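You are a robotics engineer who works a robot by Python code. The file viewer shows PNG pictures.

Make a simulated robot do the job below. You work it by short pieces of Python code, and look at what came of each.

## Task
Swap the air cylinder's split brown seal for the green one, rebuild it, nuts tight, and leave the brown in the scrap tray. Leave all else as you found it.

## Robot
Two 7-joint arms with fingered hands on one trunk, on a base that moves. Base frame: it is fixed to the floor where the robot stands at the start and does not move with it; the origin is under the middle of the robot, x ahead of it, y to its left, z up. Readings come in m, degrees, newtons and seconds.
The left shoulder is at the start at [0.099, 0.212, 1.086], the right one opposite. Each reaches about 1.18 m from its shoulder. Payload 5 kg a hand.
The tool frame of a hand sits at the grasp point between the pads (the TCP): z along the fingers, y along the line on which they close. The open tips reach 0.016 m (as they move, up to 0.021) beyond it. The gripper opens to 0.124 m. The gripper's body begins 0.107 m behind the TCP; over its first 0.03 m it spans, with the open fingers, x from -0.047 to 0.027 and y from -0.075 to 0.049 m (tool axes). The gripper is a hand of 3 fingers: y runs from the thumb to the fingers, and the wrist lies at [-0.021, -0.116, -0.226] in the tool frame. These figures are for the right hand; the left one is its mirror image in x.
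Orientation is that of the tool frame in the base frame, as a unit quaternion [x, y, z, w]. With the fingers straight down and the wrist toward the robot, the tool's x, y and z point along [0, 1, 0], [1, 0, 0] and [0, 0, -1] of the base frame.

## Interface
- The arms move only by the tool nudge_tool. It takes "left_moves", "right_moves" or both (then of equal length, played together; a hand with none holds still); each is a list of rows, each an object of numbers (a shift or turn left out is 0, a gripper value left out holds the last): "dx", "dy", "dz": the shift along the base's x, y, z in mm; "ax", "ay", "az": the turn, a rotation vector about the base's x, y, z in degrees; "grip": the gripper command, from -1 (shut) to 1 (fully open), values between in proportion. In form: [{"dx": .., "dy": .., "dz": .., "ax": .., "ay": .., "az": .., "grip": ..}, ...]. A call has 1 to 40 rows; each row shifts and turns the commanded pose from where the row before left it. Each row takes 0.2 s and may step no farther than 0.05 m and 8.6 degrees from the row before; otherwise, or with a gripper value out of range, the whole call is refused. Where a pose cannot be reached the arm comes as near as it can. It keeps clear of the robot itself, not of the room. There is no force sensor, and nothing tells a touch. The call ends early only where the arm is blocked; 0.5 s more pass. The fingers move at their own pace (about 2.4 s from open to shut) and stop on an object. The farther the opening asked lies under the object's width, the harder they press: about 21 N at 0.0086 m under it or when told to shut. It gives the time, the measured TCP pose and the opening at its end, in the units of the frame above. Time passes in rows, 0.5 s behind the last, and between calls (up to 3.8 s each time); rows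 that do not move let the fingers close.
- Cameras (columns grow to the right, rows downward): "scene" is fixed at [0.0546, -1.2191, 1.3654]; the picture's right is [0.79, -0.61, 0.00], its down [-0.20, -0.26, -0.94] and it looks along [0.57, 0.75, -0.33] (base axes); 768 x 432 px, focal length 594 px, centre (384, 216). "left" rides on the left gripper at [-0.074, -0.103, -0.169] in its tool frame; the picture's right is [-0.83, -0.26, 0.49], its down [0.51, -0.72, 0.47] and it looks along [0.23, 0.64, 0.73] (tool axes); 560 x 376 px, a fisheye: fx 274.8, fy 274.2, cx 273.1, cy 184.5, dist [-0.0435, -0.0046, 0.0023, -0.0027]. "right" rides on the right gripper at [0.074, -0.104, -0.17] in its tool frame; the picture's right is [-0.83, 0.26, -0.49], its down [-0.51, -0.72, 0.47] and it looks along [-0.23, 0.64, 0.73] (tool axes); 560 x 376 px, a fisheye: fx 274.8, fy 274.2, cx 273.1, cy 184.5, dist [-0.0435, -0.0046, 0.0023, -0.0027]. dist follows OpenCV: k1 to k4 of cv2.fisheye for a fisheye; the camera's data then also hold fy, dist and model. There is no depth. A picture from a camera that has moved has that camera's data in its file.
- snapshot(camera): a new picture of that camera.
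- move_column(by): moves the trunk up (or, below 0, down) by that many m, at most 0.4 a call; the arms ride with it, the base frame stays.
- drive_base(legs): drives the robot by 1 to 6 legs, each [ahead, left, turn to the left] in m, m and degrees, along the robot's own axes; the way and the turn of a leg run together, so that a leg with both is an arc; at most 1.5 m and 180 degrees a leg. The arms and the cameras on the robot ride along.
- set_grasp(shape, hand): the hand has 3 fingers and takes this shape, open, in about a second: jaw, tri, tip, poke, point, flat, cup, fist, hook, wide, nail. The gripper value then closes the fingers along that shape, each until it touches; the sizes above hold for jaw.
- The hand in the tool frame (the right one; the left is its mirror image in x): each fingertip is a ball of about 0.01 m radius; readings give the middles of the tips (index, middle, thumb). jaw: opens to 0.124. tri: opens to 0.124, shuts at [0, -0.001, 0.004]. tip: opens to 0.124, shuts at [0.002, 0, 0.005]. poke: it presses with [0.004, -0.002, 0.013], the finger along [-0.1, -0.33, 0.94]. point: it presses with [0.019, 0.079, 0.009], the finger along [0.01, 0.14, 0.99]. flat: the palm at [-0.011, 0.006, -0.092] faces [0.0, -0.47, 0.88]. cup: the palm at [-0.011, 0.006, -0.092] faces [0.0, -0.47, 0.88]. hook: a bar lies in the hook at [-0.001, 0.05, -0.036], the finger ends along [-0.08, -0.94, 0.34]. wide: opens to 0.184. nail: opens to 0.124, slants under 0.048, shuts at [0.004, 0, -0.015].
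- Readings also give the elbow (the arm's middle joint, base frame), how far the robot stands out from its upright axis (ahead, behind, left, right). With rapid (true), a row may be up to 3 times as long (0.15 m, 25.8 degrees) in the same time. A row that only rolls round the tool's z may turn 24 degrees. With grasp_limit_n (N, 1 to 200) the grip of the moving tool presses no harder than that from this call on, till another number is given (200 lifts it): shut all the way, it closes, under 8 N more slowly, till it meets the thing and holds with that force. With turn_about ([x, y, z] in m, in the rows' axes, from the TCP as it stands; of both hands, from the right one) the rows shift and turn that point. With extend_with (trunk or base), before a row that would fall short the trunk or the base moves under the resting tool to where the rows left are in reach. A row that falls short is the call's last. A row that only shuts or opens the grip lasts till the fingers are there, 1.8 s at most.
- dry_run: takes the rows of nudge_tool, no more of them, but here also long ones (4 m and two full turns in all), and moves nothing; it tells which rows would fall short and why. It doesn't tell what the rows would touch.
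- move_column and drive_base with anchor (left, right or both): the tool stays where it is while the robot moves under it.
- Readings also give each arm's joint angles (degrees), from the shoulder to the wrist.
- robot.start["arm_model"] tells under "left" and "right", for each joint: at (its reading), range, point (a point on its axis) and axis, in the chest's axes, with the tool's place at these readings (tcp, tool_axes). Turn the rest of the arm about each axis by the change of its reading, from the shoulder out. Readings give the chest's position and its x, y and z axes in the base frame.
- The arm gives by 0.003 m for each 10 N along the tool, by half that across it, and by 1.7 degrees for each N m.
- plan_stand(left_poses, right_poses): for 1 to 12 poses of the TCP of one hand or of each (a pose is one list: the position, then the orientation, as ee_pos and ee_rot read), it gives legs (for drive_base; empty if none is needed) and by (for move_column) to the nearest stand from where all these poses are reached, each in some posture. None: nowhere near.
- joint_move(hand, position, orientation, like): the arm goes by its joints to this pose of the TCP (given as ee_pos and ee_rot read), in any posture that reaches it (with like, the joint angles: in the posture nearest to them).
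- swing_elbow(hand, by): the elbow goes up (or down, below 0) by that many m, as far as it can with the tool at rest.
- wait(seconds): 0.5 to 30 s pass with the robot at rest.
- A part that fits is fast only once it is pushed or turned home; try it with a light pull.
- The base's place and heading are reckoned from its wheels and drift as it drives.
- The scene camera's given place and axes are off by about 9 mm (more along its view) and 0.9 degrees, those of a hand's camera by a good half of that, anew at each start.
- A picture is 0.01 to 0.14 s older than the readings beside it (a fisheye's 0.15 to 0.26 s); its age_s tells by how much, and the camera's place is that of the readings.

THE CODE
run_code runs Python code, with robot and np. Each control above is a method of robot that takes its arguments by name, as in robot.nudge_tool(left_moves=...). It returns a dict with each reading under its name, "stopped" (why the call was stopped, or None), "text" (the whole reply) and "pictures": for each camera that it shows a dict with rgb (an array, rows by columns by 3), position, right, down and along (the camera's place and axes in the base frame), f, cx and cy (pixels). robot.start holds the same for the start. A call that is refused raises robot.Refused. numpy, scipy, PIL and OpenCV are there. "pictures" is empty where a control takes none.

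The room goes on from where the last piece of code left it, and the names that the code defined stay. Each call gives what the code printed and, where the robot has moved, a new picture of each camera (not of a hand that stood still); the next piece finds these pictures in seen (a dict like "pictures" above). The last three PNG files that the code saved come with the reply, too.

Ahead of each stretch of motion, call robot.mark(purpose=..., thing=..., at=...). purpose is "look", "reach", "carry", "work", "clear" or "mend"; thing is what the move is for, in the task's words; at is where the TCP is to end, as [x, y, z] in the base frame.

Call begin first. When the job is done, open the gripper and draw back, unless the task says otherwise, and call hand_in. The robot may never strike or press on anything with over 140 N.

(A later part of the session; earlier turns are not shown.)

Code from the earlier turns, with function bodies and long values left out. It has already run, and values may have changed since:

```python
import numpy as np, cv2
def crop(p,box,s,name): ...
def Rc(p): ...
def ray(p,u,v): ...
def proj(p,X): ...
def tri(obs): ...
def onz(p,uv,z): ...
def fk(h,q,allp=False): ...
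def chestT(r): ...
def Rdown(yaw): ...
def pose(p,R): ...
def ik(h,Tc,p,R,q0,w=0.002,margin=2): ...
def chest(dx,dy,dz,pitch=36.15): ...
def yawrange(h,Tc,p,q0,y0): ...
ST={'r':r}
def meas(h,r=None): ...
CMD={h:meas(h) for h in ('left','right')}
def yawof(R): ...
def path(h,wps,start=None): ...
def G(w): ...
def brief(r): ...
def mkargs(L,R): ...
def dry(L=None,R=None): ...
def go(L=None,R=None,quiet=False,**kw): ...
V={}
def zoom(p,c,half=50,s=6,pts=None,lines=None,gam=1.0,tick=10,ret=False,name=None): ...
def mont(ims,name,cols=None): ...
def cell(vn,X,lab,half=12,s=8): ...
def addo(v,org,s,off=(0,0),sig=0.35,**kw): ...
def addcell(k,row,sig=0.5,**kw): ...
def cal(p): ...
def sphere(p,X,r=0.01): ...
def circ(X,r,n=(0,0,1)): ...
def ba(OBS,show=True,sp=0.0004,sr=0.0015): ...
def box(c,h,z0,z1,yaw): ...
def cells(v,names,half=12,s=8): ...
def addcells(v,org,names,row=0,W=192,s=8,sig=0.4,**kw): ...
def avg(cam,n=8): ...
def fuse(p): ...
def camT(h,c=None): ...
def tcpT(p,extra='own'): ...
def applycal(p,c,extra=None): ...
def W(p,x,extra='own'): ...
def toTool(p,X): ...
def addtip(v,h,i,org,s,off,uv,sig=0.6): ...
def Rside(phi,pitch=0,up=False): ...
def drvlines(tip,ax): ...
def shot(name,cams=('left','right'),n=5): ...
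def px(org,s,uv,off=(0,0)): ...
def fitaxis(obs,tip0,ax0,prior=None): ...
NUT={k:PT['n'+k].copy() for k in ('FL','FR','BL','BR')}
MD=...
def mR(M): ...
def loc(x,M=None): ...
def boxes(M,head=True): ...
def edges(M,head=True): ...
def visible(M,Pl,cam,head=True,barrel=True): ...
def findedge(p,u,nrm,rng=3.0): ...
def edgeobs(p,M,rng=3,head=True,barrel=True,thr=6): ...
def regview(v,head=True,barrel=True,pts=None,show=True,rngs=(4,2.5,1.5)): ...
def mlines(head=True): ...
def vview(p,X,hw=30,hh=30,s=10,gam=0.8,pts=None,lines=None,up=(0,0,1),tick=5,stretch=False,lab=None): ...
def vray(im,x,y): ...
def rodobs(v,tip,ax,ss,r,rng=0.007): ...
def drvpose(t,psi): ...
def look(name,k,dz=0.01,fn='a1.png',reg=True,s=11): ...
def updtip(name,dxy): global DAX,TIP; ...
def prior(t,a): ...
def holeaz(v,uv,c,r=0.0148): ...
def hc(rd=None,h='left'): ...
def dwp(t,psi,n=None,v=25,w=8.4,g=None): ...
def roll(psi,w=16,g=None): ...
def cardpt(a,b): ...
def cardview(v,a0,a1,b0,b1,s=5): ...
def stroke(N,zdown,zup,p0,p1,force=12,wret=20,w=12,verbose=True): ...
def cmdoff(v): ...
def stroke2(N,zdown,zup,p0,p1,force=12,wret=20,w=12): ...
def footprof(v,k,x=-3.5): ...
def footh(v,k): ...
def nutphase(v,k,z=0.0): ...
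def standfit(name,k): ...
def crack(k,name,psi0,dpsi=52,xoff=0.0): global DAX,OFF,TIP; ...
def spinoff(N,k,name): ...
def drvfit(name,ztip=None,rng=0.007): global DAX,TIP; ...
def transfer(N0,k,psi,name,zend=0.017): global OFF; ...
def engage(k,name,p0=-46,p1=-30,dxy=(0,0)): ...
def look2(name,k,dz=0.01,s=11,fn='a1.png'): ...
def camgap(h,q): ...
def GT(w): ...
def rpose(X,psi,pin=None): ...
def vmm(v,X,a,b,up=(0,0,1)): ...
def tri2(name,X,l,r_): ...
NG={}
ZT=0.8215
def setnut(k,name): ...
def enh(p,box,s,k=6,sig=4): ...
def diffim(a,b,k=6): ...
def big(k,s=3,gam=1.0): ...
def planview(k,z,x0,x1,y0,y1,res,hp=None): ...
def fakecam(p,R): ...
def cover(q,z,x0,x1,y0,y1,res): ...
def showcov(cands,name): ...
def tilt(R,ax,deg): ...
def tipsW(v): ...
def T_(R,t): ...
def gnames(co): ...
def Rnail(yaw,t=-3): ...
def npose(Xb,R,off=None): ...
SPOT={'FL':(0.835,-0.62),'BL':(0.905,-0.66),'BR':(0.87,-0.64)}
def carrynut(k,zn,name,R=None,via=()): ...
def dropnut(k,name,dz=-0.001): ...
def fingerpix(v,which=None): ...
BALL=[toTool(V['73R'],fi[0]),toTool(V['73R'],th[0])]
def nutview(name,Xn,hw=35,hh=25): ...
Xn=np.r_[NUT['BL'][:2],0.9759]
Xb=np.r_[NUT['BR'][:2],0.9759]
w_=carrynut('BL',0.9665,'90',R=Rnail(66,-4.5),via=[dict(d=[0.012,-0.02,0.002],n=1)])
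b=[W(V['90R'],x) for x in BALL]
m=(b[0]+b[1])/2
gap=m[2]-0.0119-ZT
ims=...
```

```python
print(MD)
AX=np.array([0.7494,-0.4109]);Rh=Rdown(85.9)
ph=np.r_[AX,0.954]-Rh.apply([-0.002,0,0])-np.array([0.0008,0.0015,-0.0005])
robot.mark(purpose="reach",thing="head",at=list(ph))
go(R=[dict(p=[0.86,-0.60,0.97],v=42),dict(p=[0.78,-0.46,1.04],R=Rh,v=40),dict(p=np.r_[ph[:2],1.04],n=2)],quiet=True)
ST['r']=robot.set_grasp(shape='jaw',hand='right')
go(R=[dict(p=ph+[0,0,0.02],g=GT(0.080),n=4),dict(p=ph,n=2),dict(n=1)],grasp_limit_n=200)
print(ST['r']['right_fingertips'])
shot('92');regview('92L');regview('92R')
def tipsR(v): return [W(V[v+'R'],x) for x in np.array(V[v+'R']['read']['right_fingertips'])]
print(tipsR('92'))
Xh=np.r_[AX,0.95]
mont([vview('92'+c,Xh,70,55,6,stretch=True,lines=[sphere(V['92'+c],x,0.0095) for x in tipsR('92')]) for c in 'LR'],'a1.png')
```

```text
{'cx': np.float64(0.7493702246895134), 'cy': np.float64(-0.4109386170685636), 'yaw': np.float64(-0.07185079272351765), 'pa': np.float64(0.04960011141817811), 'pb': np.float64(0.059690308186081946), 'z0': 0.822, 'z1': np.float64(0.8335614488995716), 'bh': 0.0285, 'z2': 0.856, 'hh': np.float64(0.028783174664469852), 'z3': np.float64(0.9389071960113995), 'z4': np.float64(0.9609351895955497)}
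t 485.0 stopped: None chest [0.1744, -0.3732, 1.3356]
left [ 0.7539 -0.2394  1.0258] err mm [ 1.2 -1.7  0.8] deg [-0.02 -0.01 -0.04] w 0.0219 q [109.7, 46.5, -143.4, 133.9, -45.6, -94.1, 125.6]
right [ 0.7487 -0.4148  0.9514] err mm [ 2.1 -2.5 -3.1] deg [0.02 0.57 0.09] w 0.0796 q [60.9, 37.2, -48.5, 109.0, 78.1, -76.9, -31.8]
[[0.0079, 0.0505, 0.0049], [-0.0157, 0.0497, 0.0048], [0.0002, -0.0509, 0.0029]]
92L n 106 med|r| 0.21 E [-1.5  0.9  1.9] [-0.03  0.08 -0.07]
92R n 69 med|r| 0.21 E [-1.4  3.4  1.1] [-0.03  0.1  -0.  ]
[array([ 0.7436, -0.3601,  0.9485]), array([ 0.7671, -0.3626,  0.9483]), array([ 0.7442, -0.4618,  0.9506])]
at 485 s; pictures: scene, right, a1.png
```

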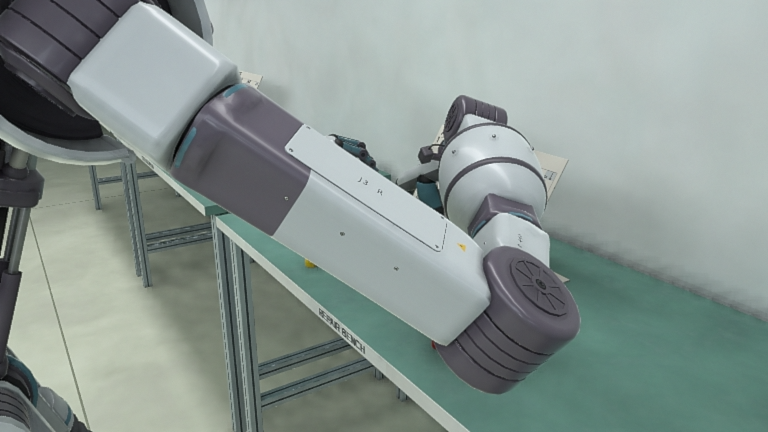

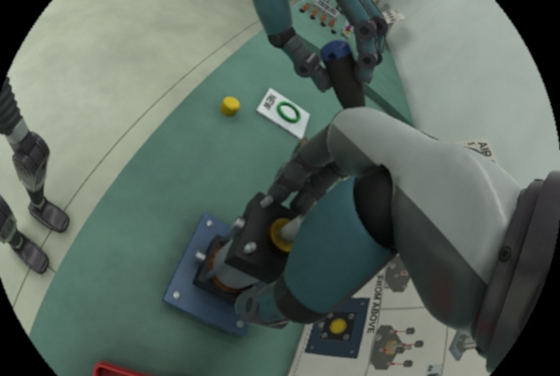

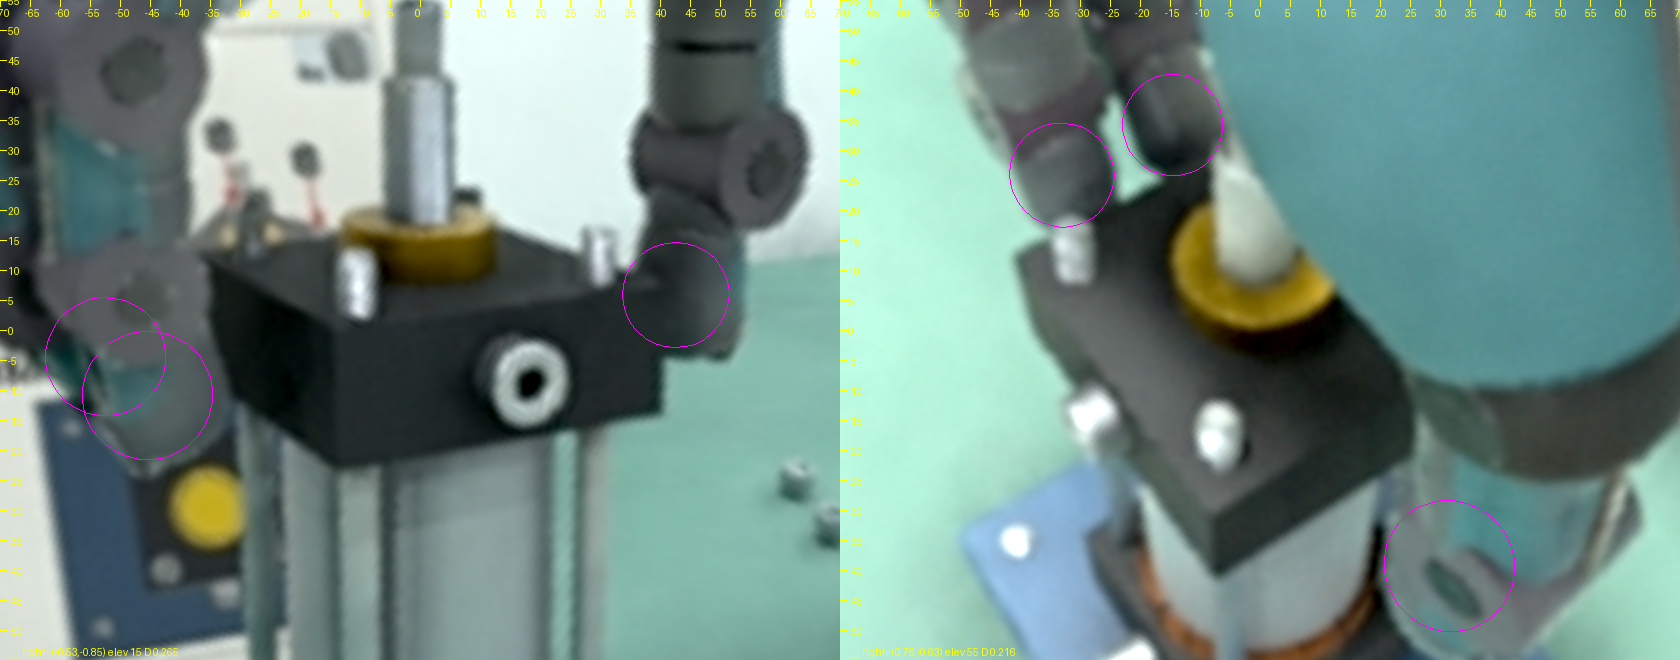

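```python
go(R=[dict(n=1,g=-1)],grasp_limit_n=200);print(ST['r']['right_fingertips'])
HEADGRIP=CMD['right'];shot('93');regview('93L');regview('93R')
robot.mark(purpose="work",thing="head",at=list(CMD['right'][0]+[0,0,0.012]))
go(R=[dict(d=[0,0,0.004],n=2),dict(d=[0,0,0.008],n=2)])
shot('94');V['94L']['extra']=V['93L']['extra'].copy()
mont([vview(k,np.r_[AX,0.93],60,90,5,stretch=True) for k in ('93L','94L','94R')],'a1.png')
```

```text
t 487.2 stopped: None chest [0.1745, -0.3731, 1.3355]
left [ 0.754  -0.2393  1.0259] err mm [ 1.3 -1.6  0.9] deg [-0.02 -0.01 -0.04] w 0.0219 q [109.8, 46.5, -143.4, 133.9, -45.6, -94.1, 125.6]
right [ 0.749  -0.4145  0.9517] err mm [ 2.4 -2.2 -2.8] deg [0.02 0.57 0.09] w 0.0526 q [60.9, 37.1, -48.5, 109.0, 78.1, -76.9, -31.9]
[[0.0087, 0.0373, 0.0051], [-0.0165, 0.0382, 0.005], [-0.0007, -0.0349, 0.0038]]
93L n 96 med|r| 0.28 E [-1.3  0.5  1.6] [ 0.03  0.09 -0.04]
93R n 81 med|r| 0.24 E [-1.7  3.3  0.2] [-0.02  0.06  0.02]
t 489.1 stopped: None chest [0.1746, -0.3732, 1.3355]
left [ 0.754  -0.2394  1.0258] err mm [ 1.3 -1.7  0.8] deg [-0.02 -0.01 -0.04] w 0.0219 q [109.7, 46.5, -143.4, 133.9, -45.6, -94.1, 125.6]
right [ 0.7482 -0.4149  0.9666] err mm [ 1.6 -2.6  0.1] deg [-0.09  0.58  0.09] w 0.0528 q [61.8, 37.1, -48.2, 109.6, 78.7, -77.8, -30.9]
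at 489 s; pictures: scene, right, a1.png
```

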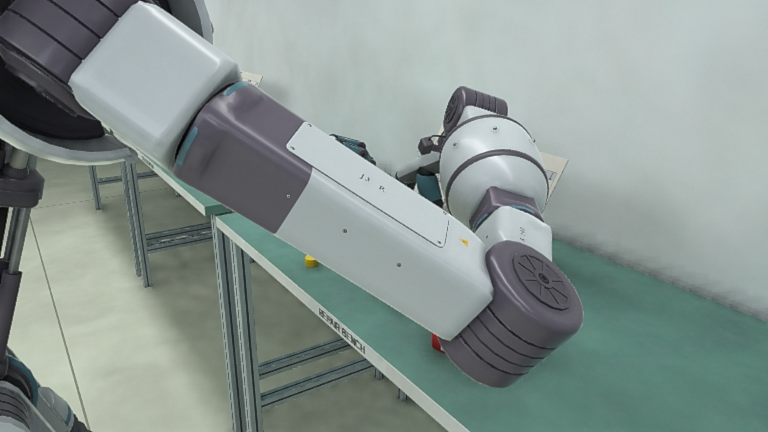

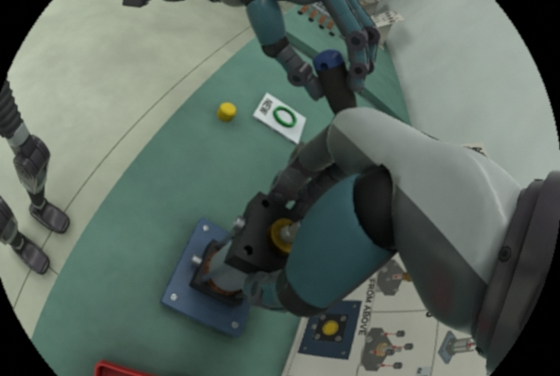

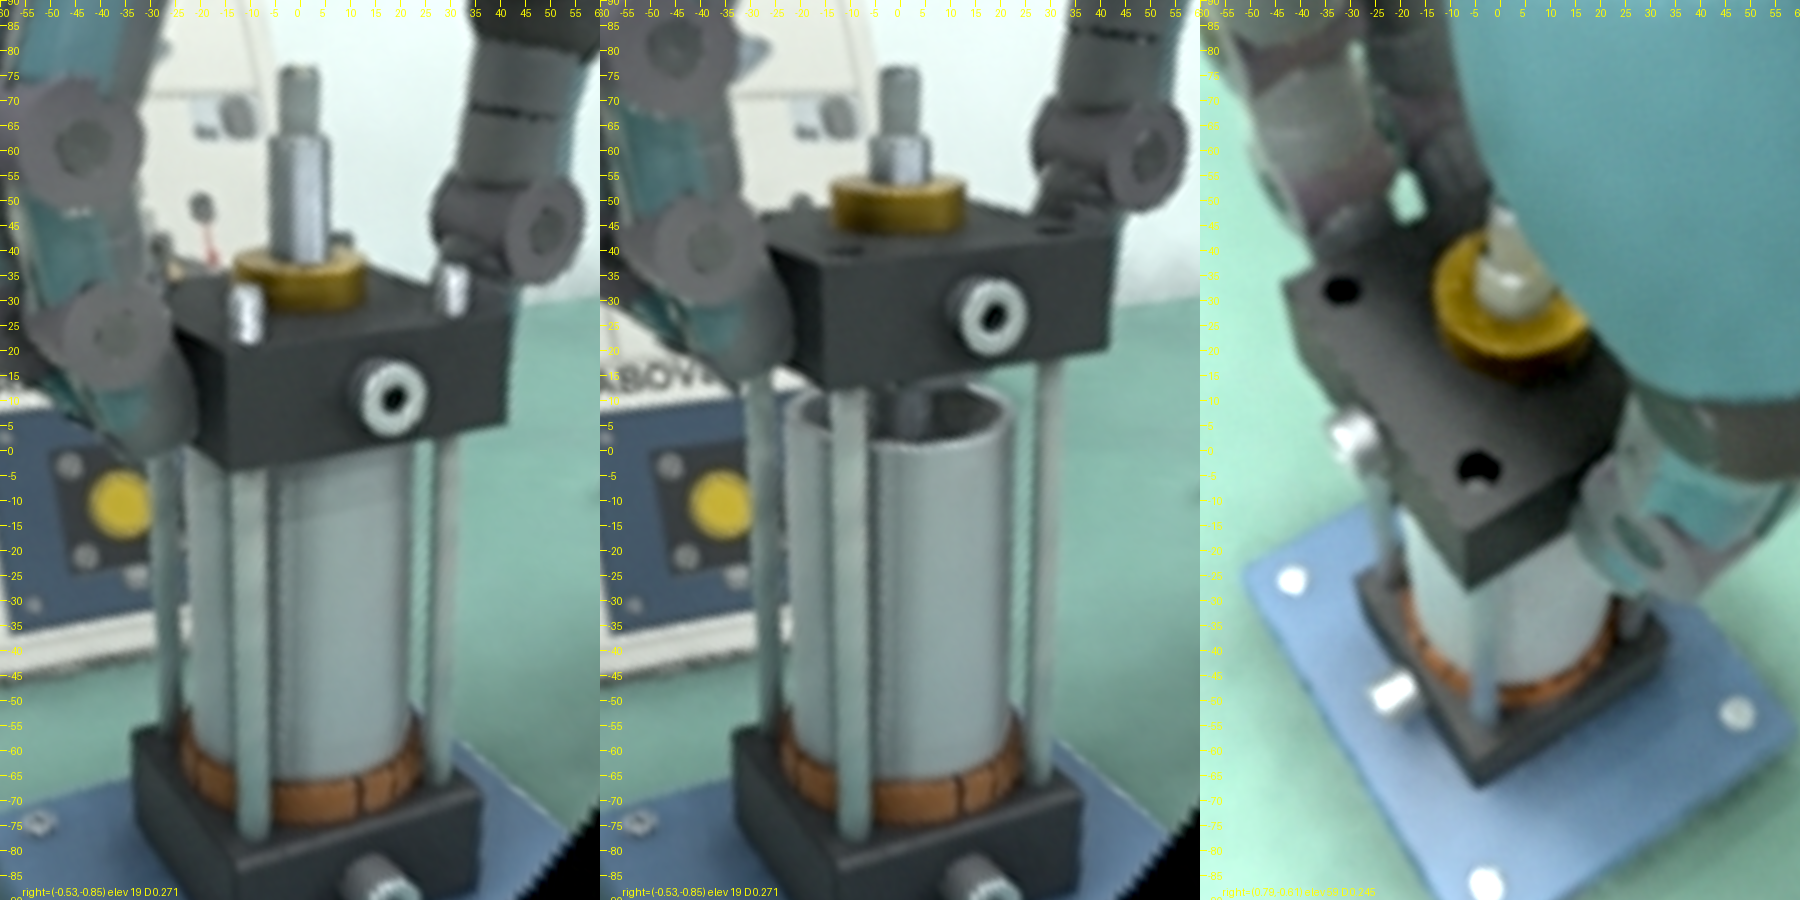

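```python
robot.mark(purpose="carry",thing="head",at=[0.66,-0.79,0.835])
go(R=[dict(d=[0,0,0.066],n=6)])
shot('95');regview('95L',head=False)
mont([vview(k,np.r_[AX,0.99],60,70,6,stretch=True) for k in ('95L','95R')],'a1.png')
```

```text
t 490.8 stopped: None chest [0.1746, -0.3731, 1.3355]
left [ 0.754  -0.2394  1.0256] err mm [ 1.3 -1.7  0.6] deg [-0.02 -0.01 -0.04] w 0.0223 q [109.7, 46.5, -143.4, 133.9, -45.6, -94.1, 125.6]
right [ 0.746  -0.4124  1.0323] err mm [-0.6 -0.1 -0.2] deg [-0.09  0.69  0.09] w 0.0528 q [66.3, 36.7, -46.2, 111.7, 81.8, -82.1, -26.7]
95L n 46 med|r| 0.25 E [-0.3 -0.2 -0.1] [ 0.01 -0.04 -0.03]
at 491 s; pictures: scene, right, a1.png
```

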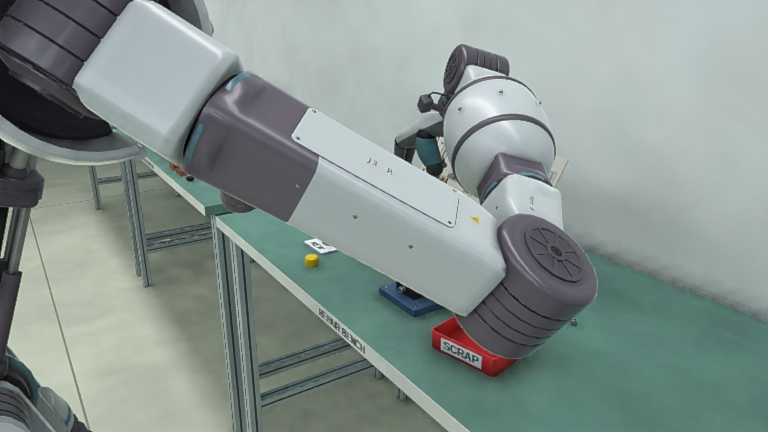

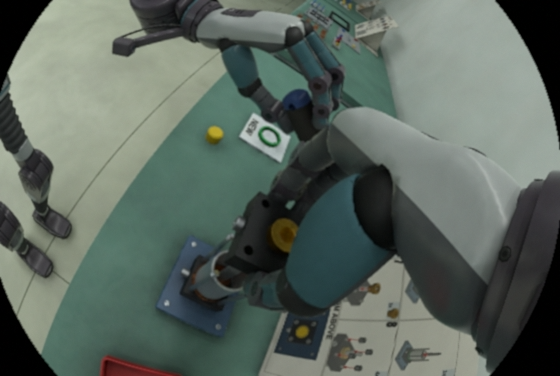

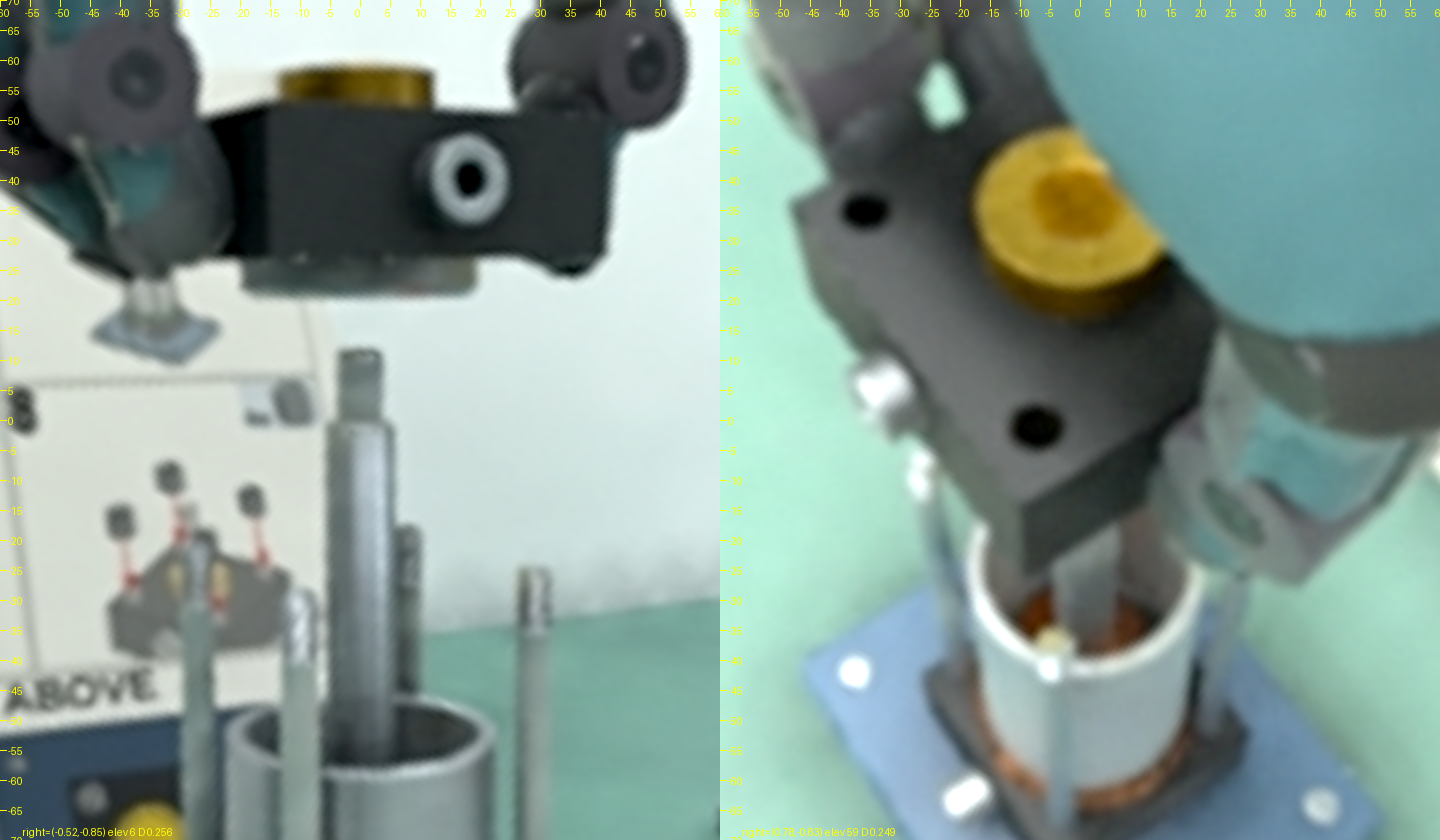

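```python
HEADSPOT=np.array([0.665,-0.79,0.8405])
go(R=[dict(p=[0.735,-0.47,1.033],n=2),dict(p=[0.68,-0.72,0.96],v=40),dict(p=HEADSPOT+[0,0,0.04],v=36),dict(p=HEADSPOT+[0,0,0.008],n=2),dict(p=HEADSPOT,n=2),dict(n=1)])
HEADSET=CMD['right'];shot('96',('right',))
go(R=[dict(n=1,g=GT(0.078))])
shot('97',('right',))
robot.mark(purpose="clear",thing="head",at=list(HEADSPOT+[0,0,0.06]))
go(R=[dict(d=[0,0,0.06],n=2)],quiet=True)
shot('98',('right',))
Xs=np.r_[HEADSPOT[:2],ZT+0.02]
mont([vview(k,Xs,55,55,5,stretch=True,lab=k) for k in ('96R','97R','98R')],'a1.png')
```

```text
t 494.4 stopped: None chest [0.1736, -0.373, 1.3376]
left [ 0.7539 -0.2395  1.0257] err mm [ 1.2 -1.8  0.7] deg [ 0.01 -0.05  0.08] w 0.0223 q [109.5, 46.4, -143.4, 133.7, -45.6, -94.1, 125.7]
right [ 0.6667 -0.792   0.8405] err mm [ 1.7 -2.   0. ] deg [0.02 0.46 0.09] w 0.0528 q [32.2, 70.3, -32.2, 100.5, 104.8, -66.5, -76.7]
t 495.8 stopped: None chest [0.1735, -0.3729, 1.3377]
left [ 0.7539 -0.2395  1.0257] err mm [ 1.2 -1.8  0.7] deg [-0.02 -0.01 -0.04] w 0.0223 q [109.5, 46.4, -143.4, 133.7, -45.6, -94.1, 125.8]
right [ 0.667  -0.792   0.8405] err mm [ 2. -2.  0.] deg [0.02 0.46 0.09] w 0.0772 q [32.3, 70.3, -32.2, 100.5, 104.7, -66.5, -76.7]
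at 497 s; pictures: scene, right, a1.png
```

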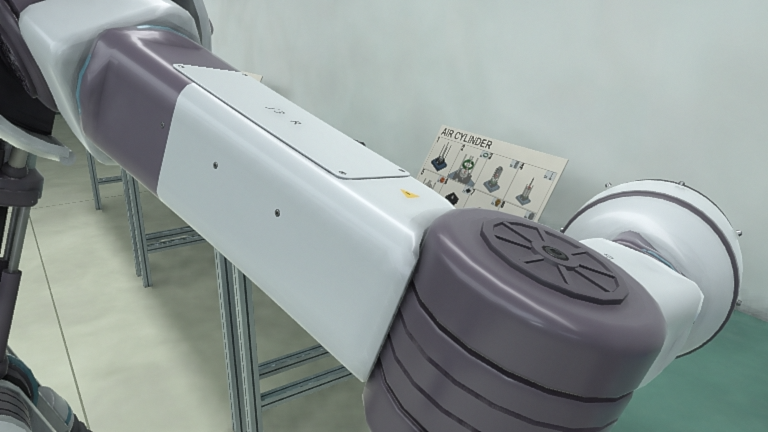

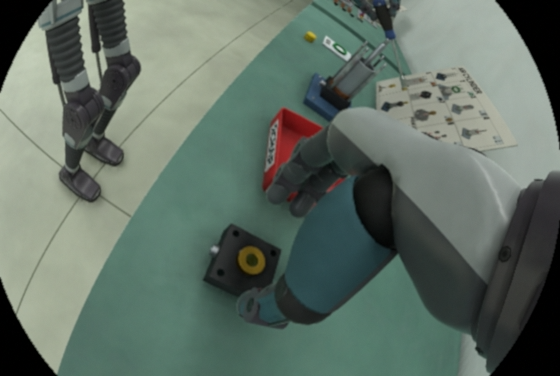

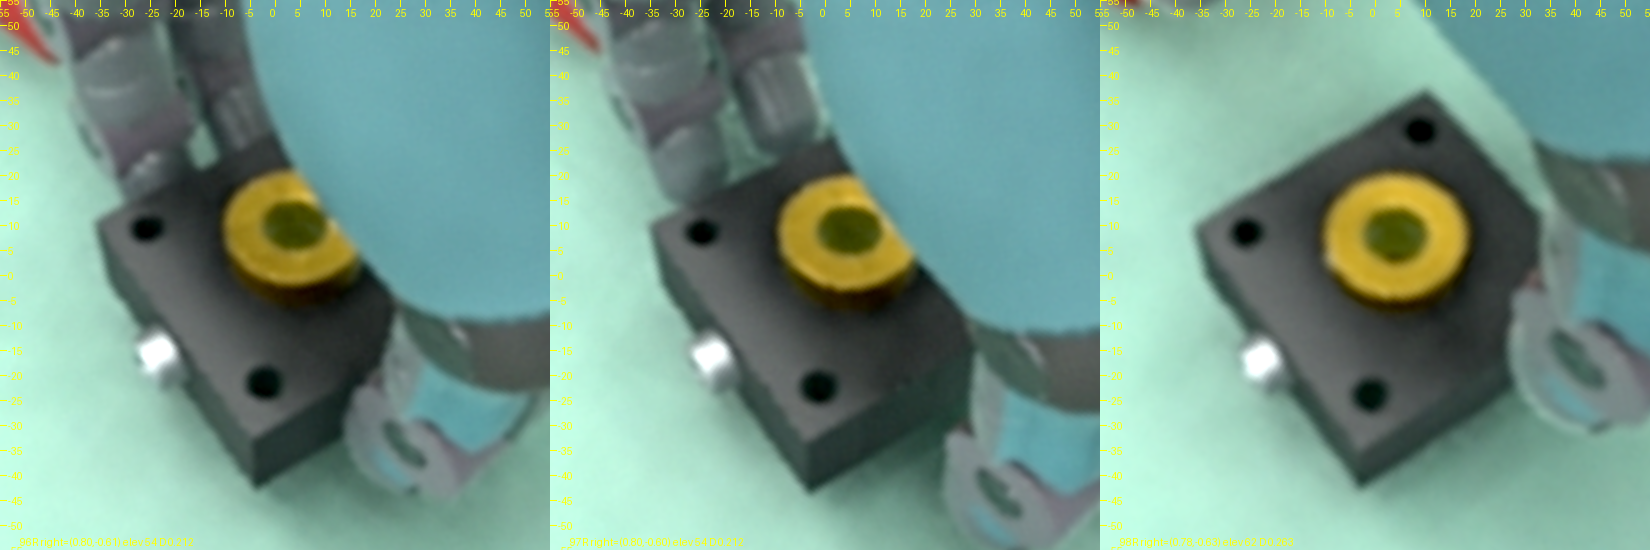

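```python
PINT=np.array([0.0012,-0.0008,0.0048])
pr=np.r_[AX,0.979]-Rh.apply(PINT)-np.array([0.0006,0.0015,-0.0005])
robot.mark(purpose="reach",thing="piston",at=list(pr))
go(R=[dict(p=[0.70,-0.60,1.01],v=44),dict(p=np.r_[pr[:2],1.045],v=42)],quiet=True)
ST['r']=robot.set_grasp(shape='tip',hand='right')
go(R=[dict(p=pr+[0,0,0.025],g=GT(0.028),n=5),dict(p=pr,n=4),dict(n=2)],grasp_limit_n=14)
print(ST['r']['right_fingertips'])
shot('99');regview('99R',head=False);regview('99L',head=False)
print(tipsR('99'))
Xh=np.r_[AX,0.979]
mont([vview('99'+c,Xh,45,45,9,stretch=True,pts=[Xh],lines=[sphere(V['99'+c],x,0.0095) for x in tipsR('99')]) for c in 'LR'],'a1.png')
```

```text
t 504.4 stopped: None chest [0.1735, -0.3723, 1.3359]
left [ 0.7539 -0.2395  1.0259] err mm [ 1.2 -1.8  0.9] deg [-0.02 -0.01 -0.04] w 0.022 q [109.7, 46.5, -143.4, 133.9, -45.6, -94.1, 125.6]
right [ 0.7488 -0.4131  0.9853] err mm [-1.3 -1.4  1. ] deg [0.01 0.23 0.09] w 0.029 q [63.2, 36.9, -47.7, 110.1, 79.4, -78.9, -29.9]
[[0.0021, 0.024, 0.0048], [-0.012, -0.0039, -0.0565], [0.0, -0.0257, 0.0046]]
99R n 55 med|r| 0.31 E [-0.2  3.4 -0. ] [ 0.12 -0.    0.04]
99L n 48 med|r| 0.26 E [-0.3 -0.1 -0.6] [ 0.03 -0.05 -0.04]
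[array([ 0.7492, -0.3845,  0.9807]), array([ 0.7617, -0.4135,  1.0419]), array([ 0.7479, -0.4342,  0.9808])]
at 504 s; pictures: scene, right, a1.png
```

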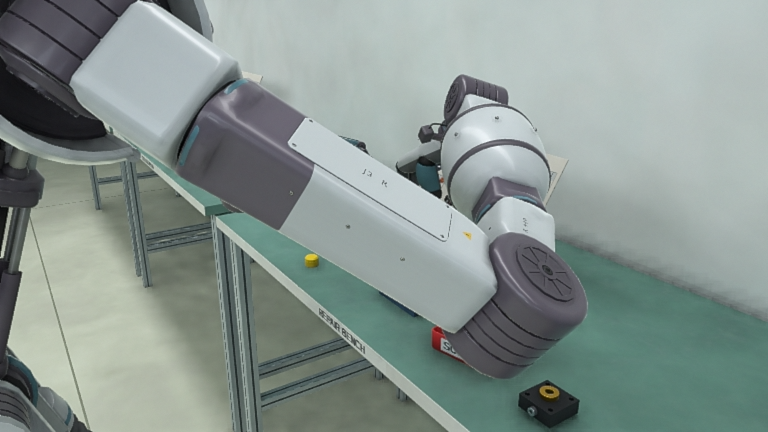

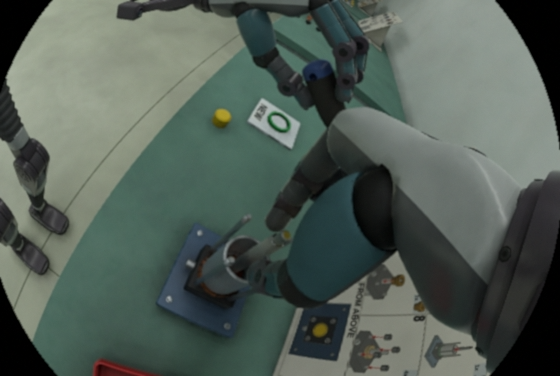

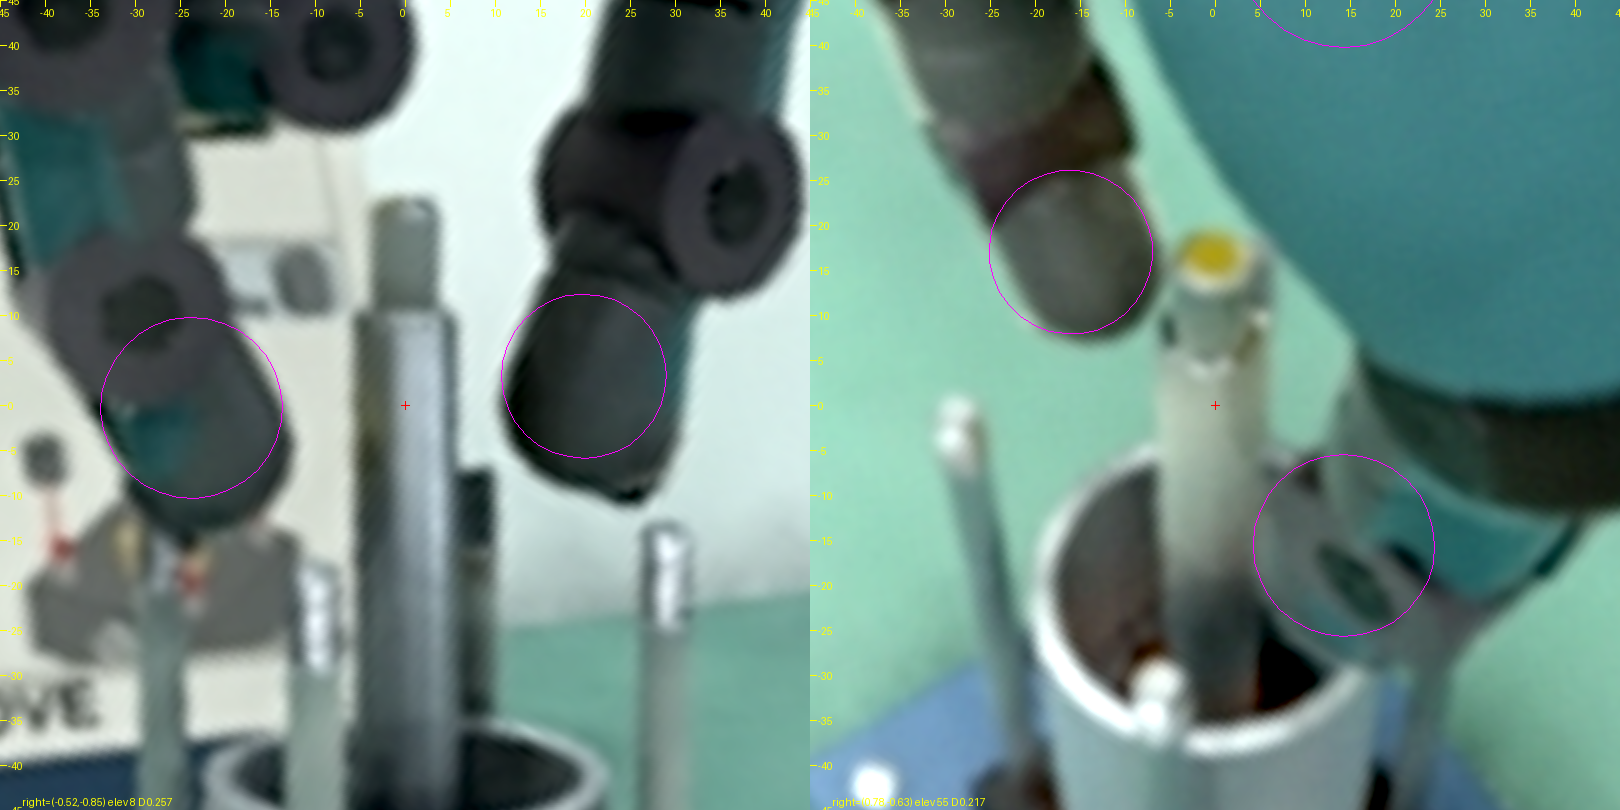

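```python
go(R=[dict(d=[0.0011,-0.0008,0],n=1)],quiet=True)
go(R=[dict(n=1,g=-1)],grasp_limit_n=14);print(ST['r']['right_fingertips'])
PISTGRIP=CMD['right'];shot('100')
robot.mark(purpose="work",thing="piston",at=list(CMD['right'][0]+[0,0,0.03]))
go(R=[dict(d=[0,0,0.006],n=2),dict(d=[0,0,0.024],n=3)])
shot('101')
for k in('100L','101L'): V[k]['extra']=V['93L']['extra'].copy()
mont([vview(k,np.r_[AX,0.95],50,100,5,stretch=True) for k in ('100L','101L','101R')],'a1.png')
```

```text
t 506.6 stopped: None chest [0.1734, -0.3723, 1.3359]
left [ 0.7539 -0.2394  1.0261] err mm [ 1.2 -1.7  1.1] deg [-0.02 -0.01 -0.04] w 0.0221 q [109.7, 46.5, -143.4, 133.9, -45.6, -94.1, 125.6]
right [ 0.7508 -0.4136  0.9854] err mm [-0.4 -1.1  1.1] deg [0.01 0.34 0.09] w 0.0095 q [63.1, 36.9, -47.7, 109.8, 79.5, -78.8, -30.1]
[[0.0035, 0.0134, 0.0047], [-0.0134, -0.0053, -0.0645], [-0.0001, -0.0128, 0.0025]]
t 508.0 stopped: None chest [0.1736, -0.3723, 1.336]
left [ 0.754  -0.2394  1.0259] err mm [ 1.3 -1.7  0.9] deg [-0.02 -0.01 -0.04] w 0.022 q [109.7, 46.5, -143.4, 133.9, -45.6, -94.1, 125.6]
right [ 0.7508 -0.4153  1.0149] err mm [-0.4 -2.8  0.6] deg [0.01 0.34 0.09] w 0.0095 q [65.2, 36.9, -46.8, 110.8, 81.0, -80.8, -28.3]
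at 508 s; pictures: scene, right, a1.png
```

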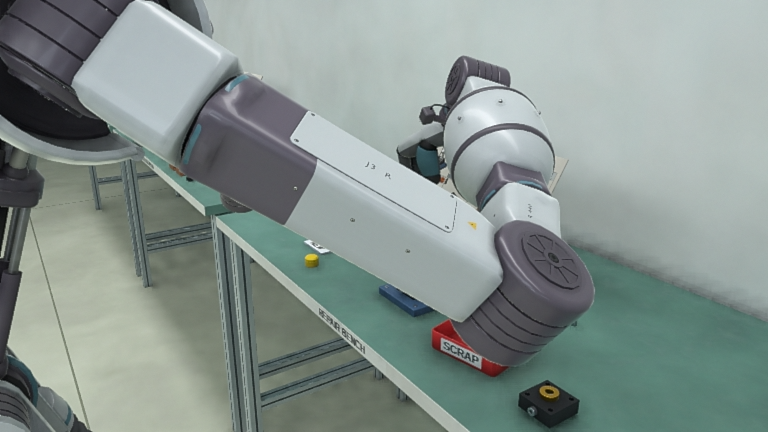

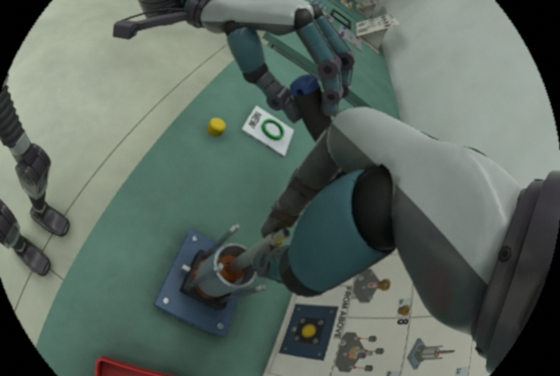

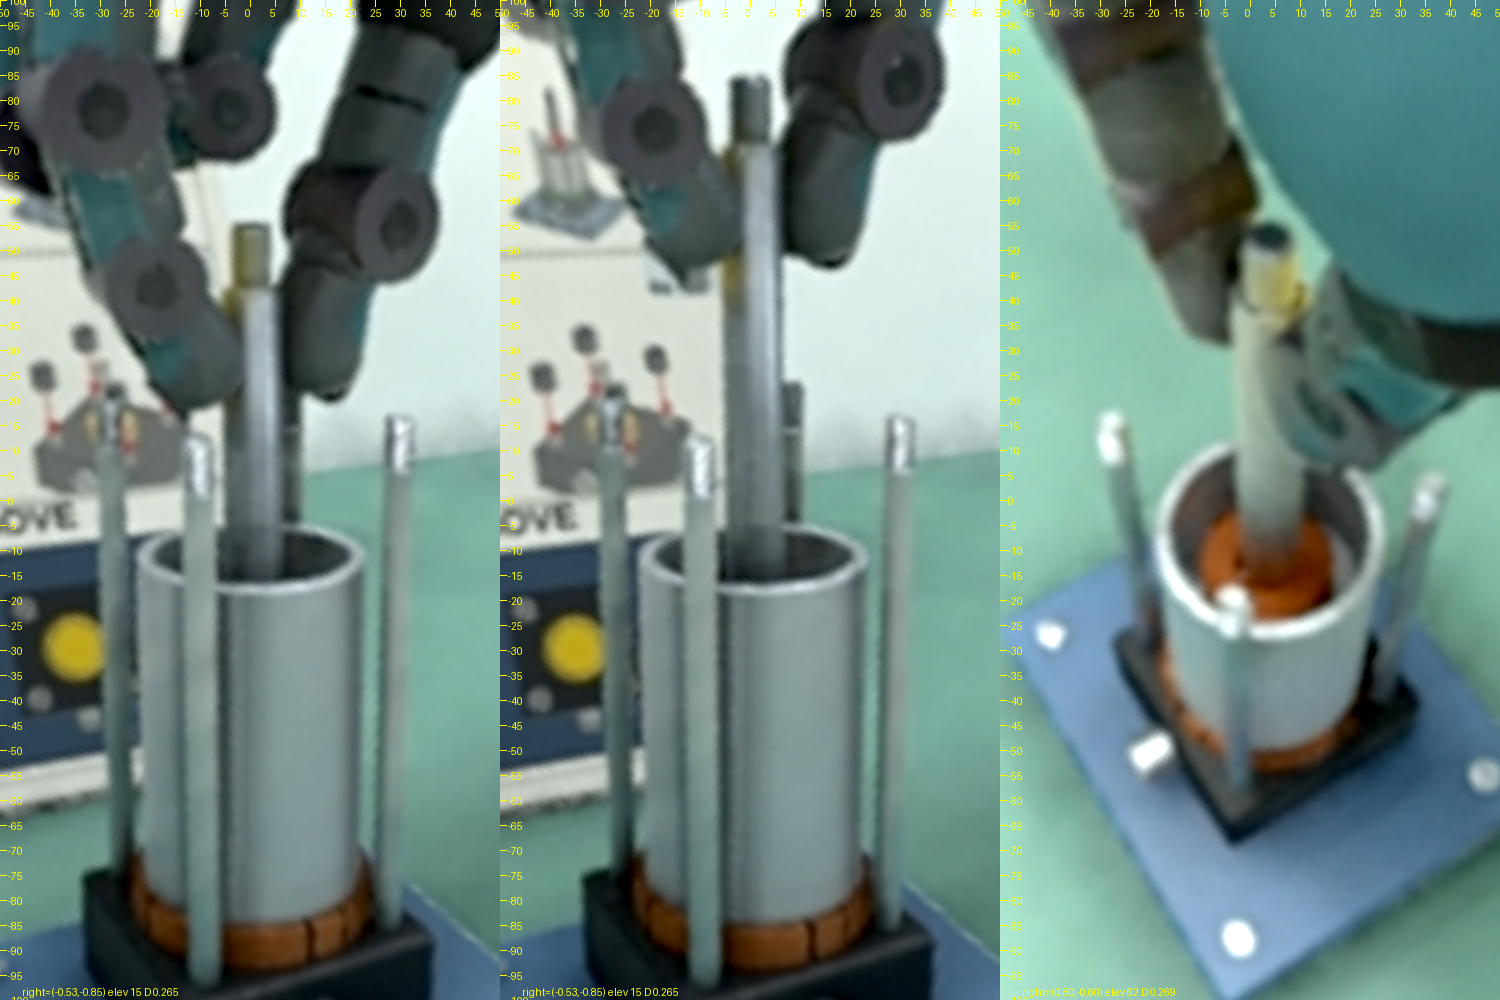

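```python
robot.mark(purpose="carry",thing="piston",at=[0.78,-0.80,0.94])
go(R=[dict(d=[0,0,0.05],n=4),dict(d=[0,0,0.04],n=3)])
shot('102');V['102L']['extra']=V['93L']['extra'].copy()
mont([vview(k,np.r_[AX,1.02],50,110,4,stretch=True) for k in ('102L','102R')],'a1.png')
mont([vview('102L',np.r_[AX,0.985],35,35,12,stretch=True),vview('102R',np.r_[AX,0.985],45,45,9,stretch=True)],'a2.png')
```

```text
t 509.8 stopped: None chest [0.1737, -0.3723, 1.3359]
left [ 0.7539 -0.2394  1.0255] err mm [ 1.2 -1.7  0.5] deg [-0.02 -0.01 -0.04] w 0.022 q [109.7, 46.5, -143.4, 133.9, -45.6, -94.1, 125.6]
right [ 0.751  -0.4145  1.1045] err mm [-0.2 -2.   0.2] deg [0.01 0.34 0.09] w 0.0095 q [72.0, 35.8, -44.1, 111.8, 85.8, -86.5, -23.3]
at 510 s; pictures: scene, right, a1.png, a2.png
```

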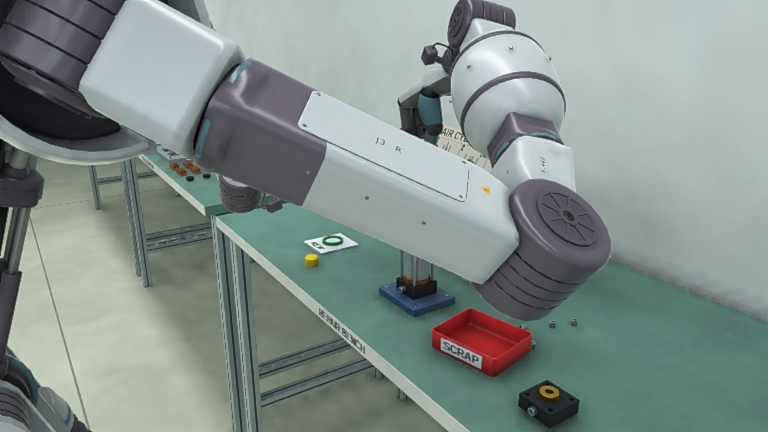

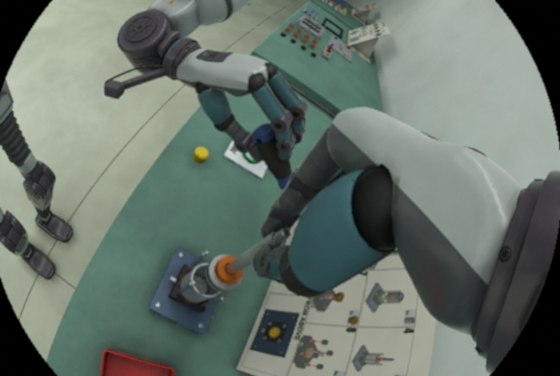

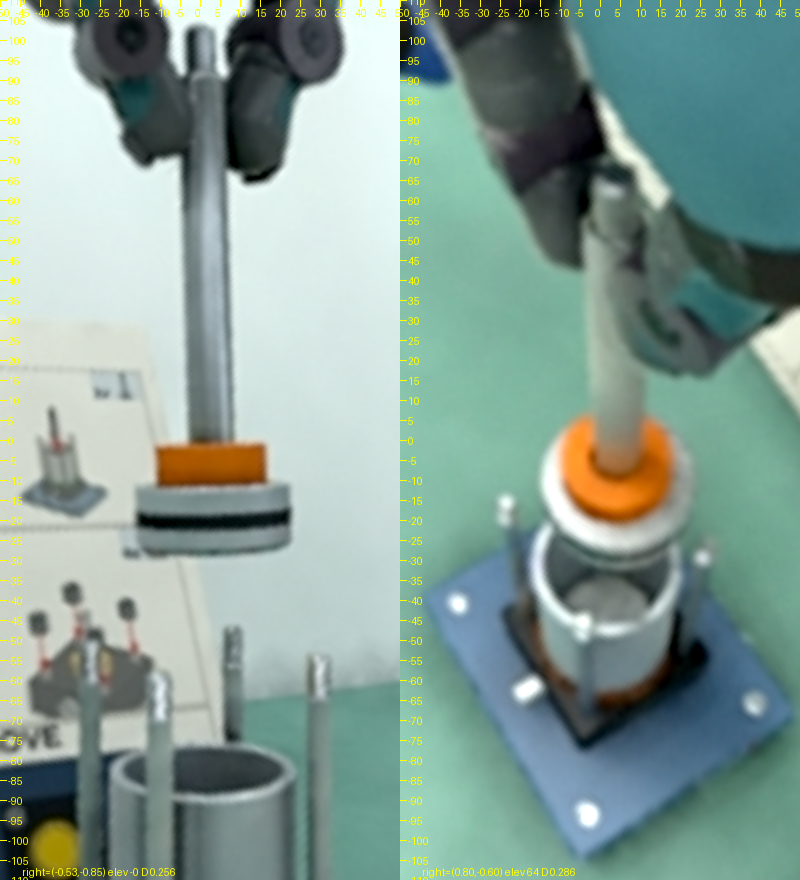

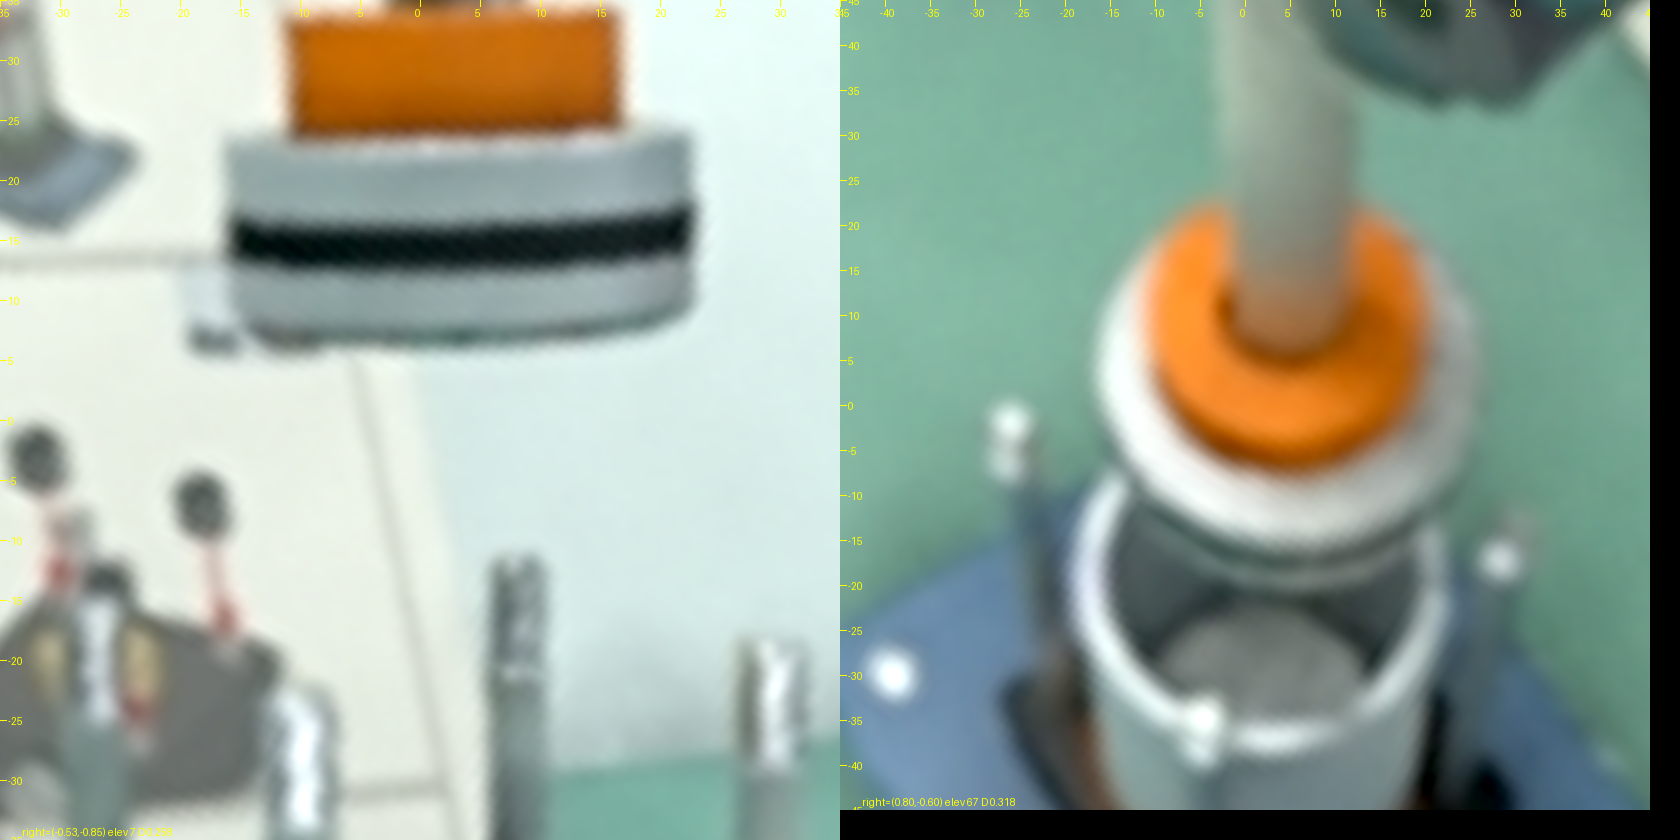

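```python
PISTSPOT=np.array([0.775,-0.80,0.9325])
go(R=[dict(p=[0.755,-0.48,1.104],n=3),dict(p=[0.772,-0.75,1.02],v=36),dict(p=PISTSPOT+[0,0,0.035],v=28),dict(p=PISTSPOT+[0,0,0.007],n=2),dict(p=PISTSPOT,n=2),dict(n=1)])
PISTSET=CMD['right'];shot('103',('right',))
go(R=[dict(n=1,g=GT(0.03))])
shot('104',('right',))
robot.mark(purpose="clear",thing="piston",at=list(PISTSPOT+[0,0,0.05]))
go(R=[dict(d=[0,0,0.05],n=2)],quiet=True)
shot('105',('right',))
Xs=np.r_[PISTSPOT[:2],ZT+0.06]
mont([vview(k,Xs,45,65,6,stretch=True,lab=k) for k in ('103R','104R','105R')],'a1.png')
```

```text
t 513.8 stopped: None chest [0.1737, -0.3724, 1.3361]
left [ 0.7541 -0.2395  1.0257] err mm [ 1.4 -1.8  0.7] deg [ 0.01 -0.05  0.08] w 0.022 q [109.7, 46.5, -143.4, 133.8, -45.6, -94.1, 125.6]
right [ 0.7753 -0.8025  0.9313] err mm [ 0.3 -2.5 -1.2] deg [0.01 0.34 0.09] w 0.009 q [50.4, 60.6, -31.5, 89.1, 100.9, -83.4, -72.6]
t 515.5 stopped: None chest [0.1735, -0.3723, 1.3361]
left [ 0.7539 -0.2394  1.0258] err mm [ 1.2 -1.7  0.8] deg [-0.02 -0.01 -0.04] w 0.022 q [109.7, 46.5, -143.4, 133.8, -45.6, -94.1, 125.6]
right [ 0.7761 -0.8023  0.9327] err mm [ 1.1 -2.3  0.2] deg [0.01 0.34 0.09] w 0.031 q [50.4, 60.6, -31.5, 89.2, 100.9, -83.4, -72.6]
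at 517 s; pictures: scene, right, a1.png
```

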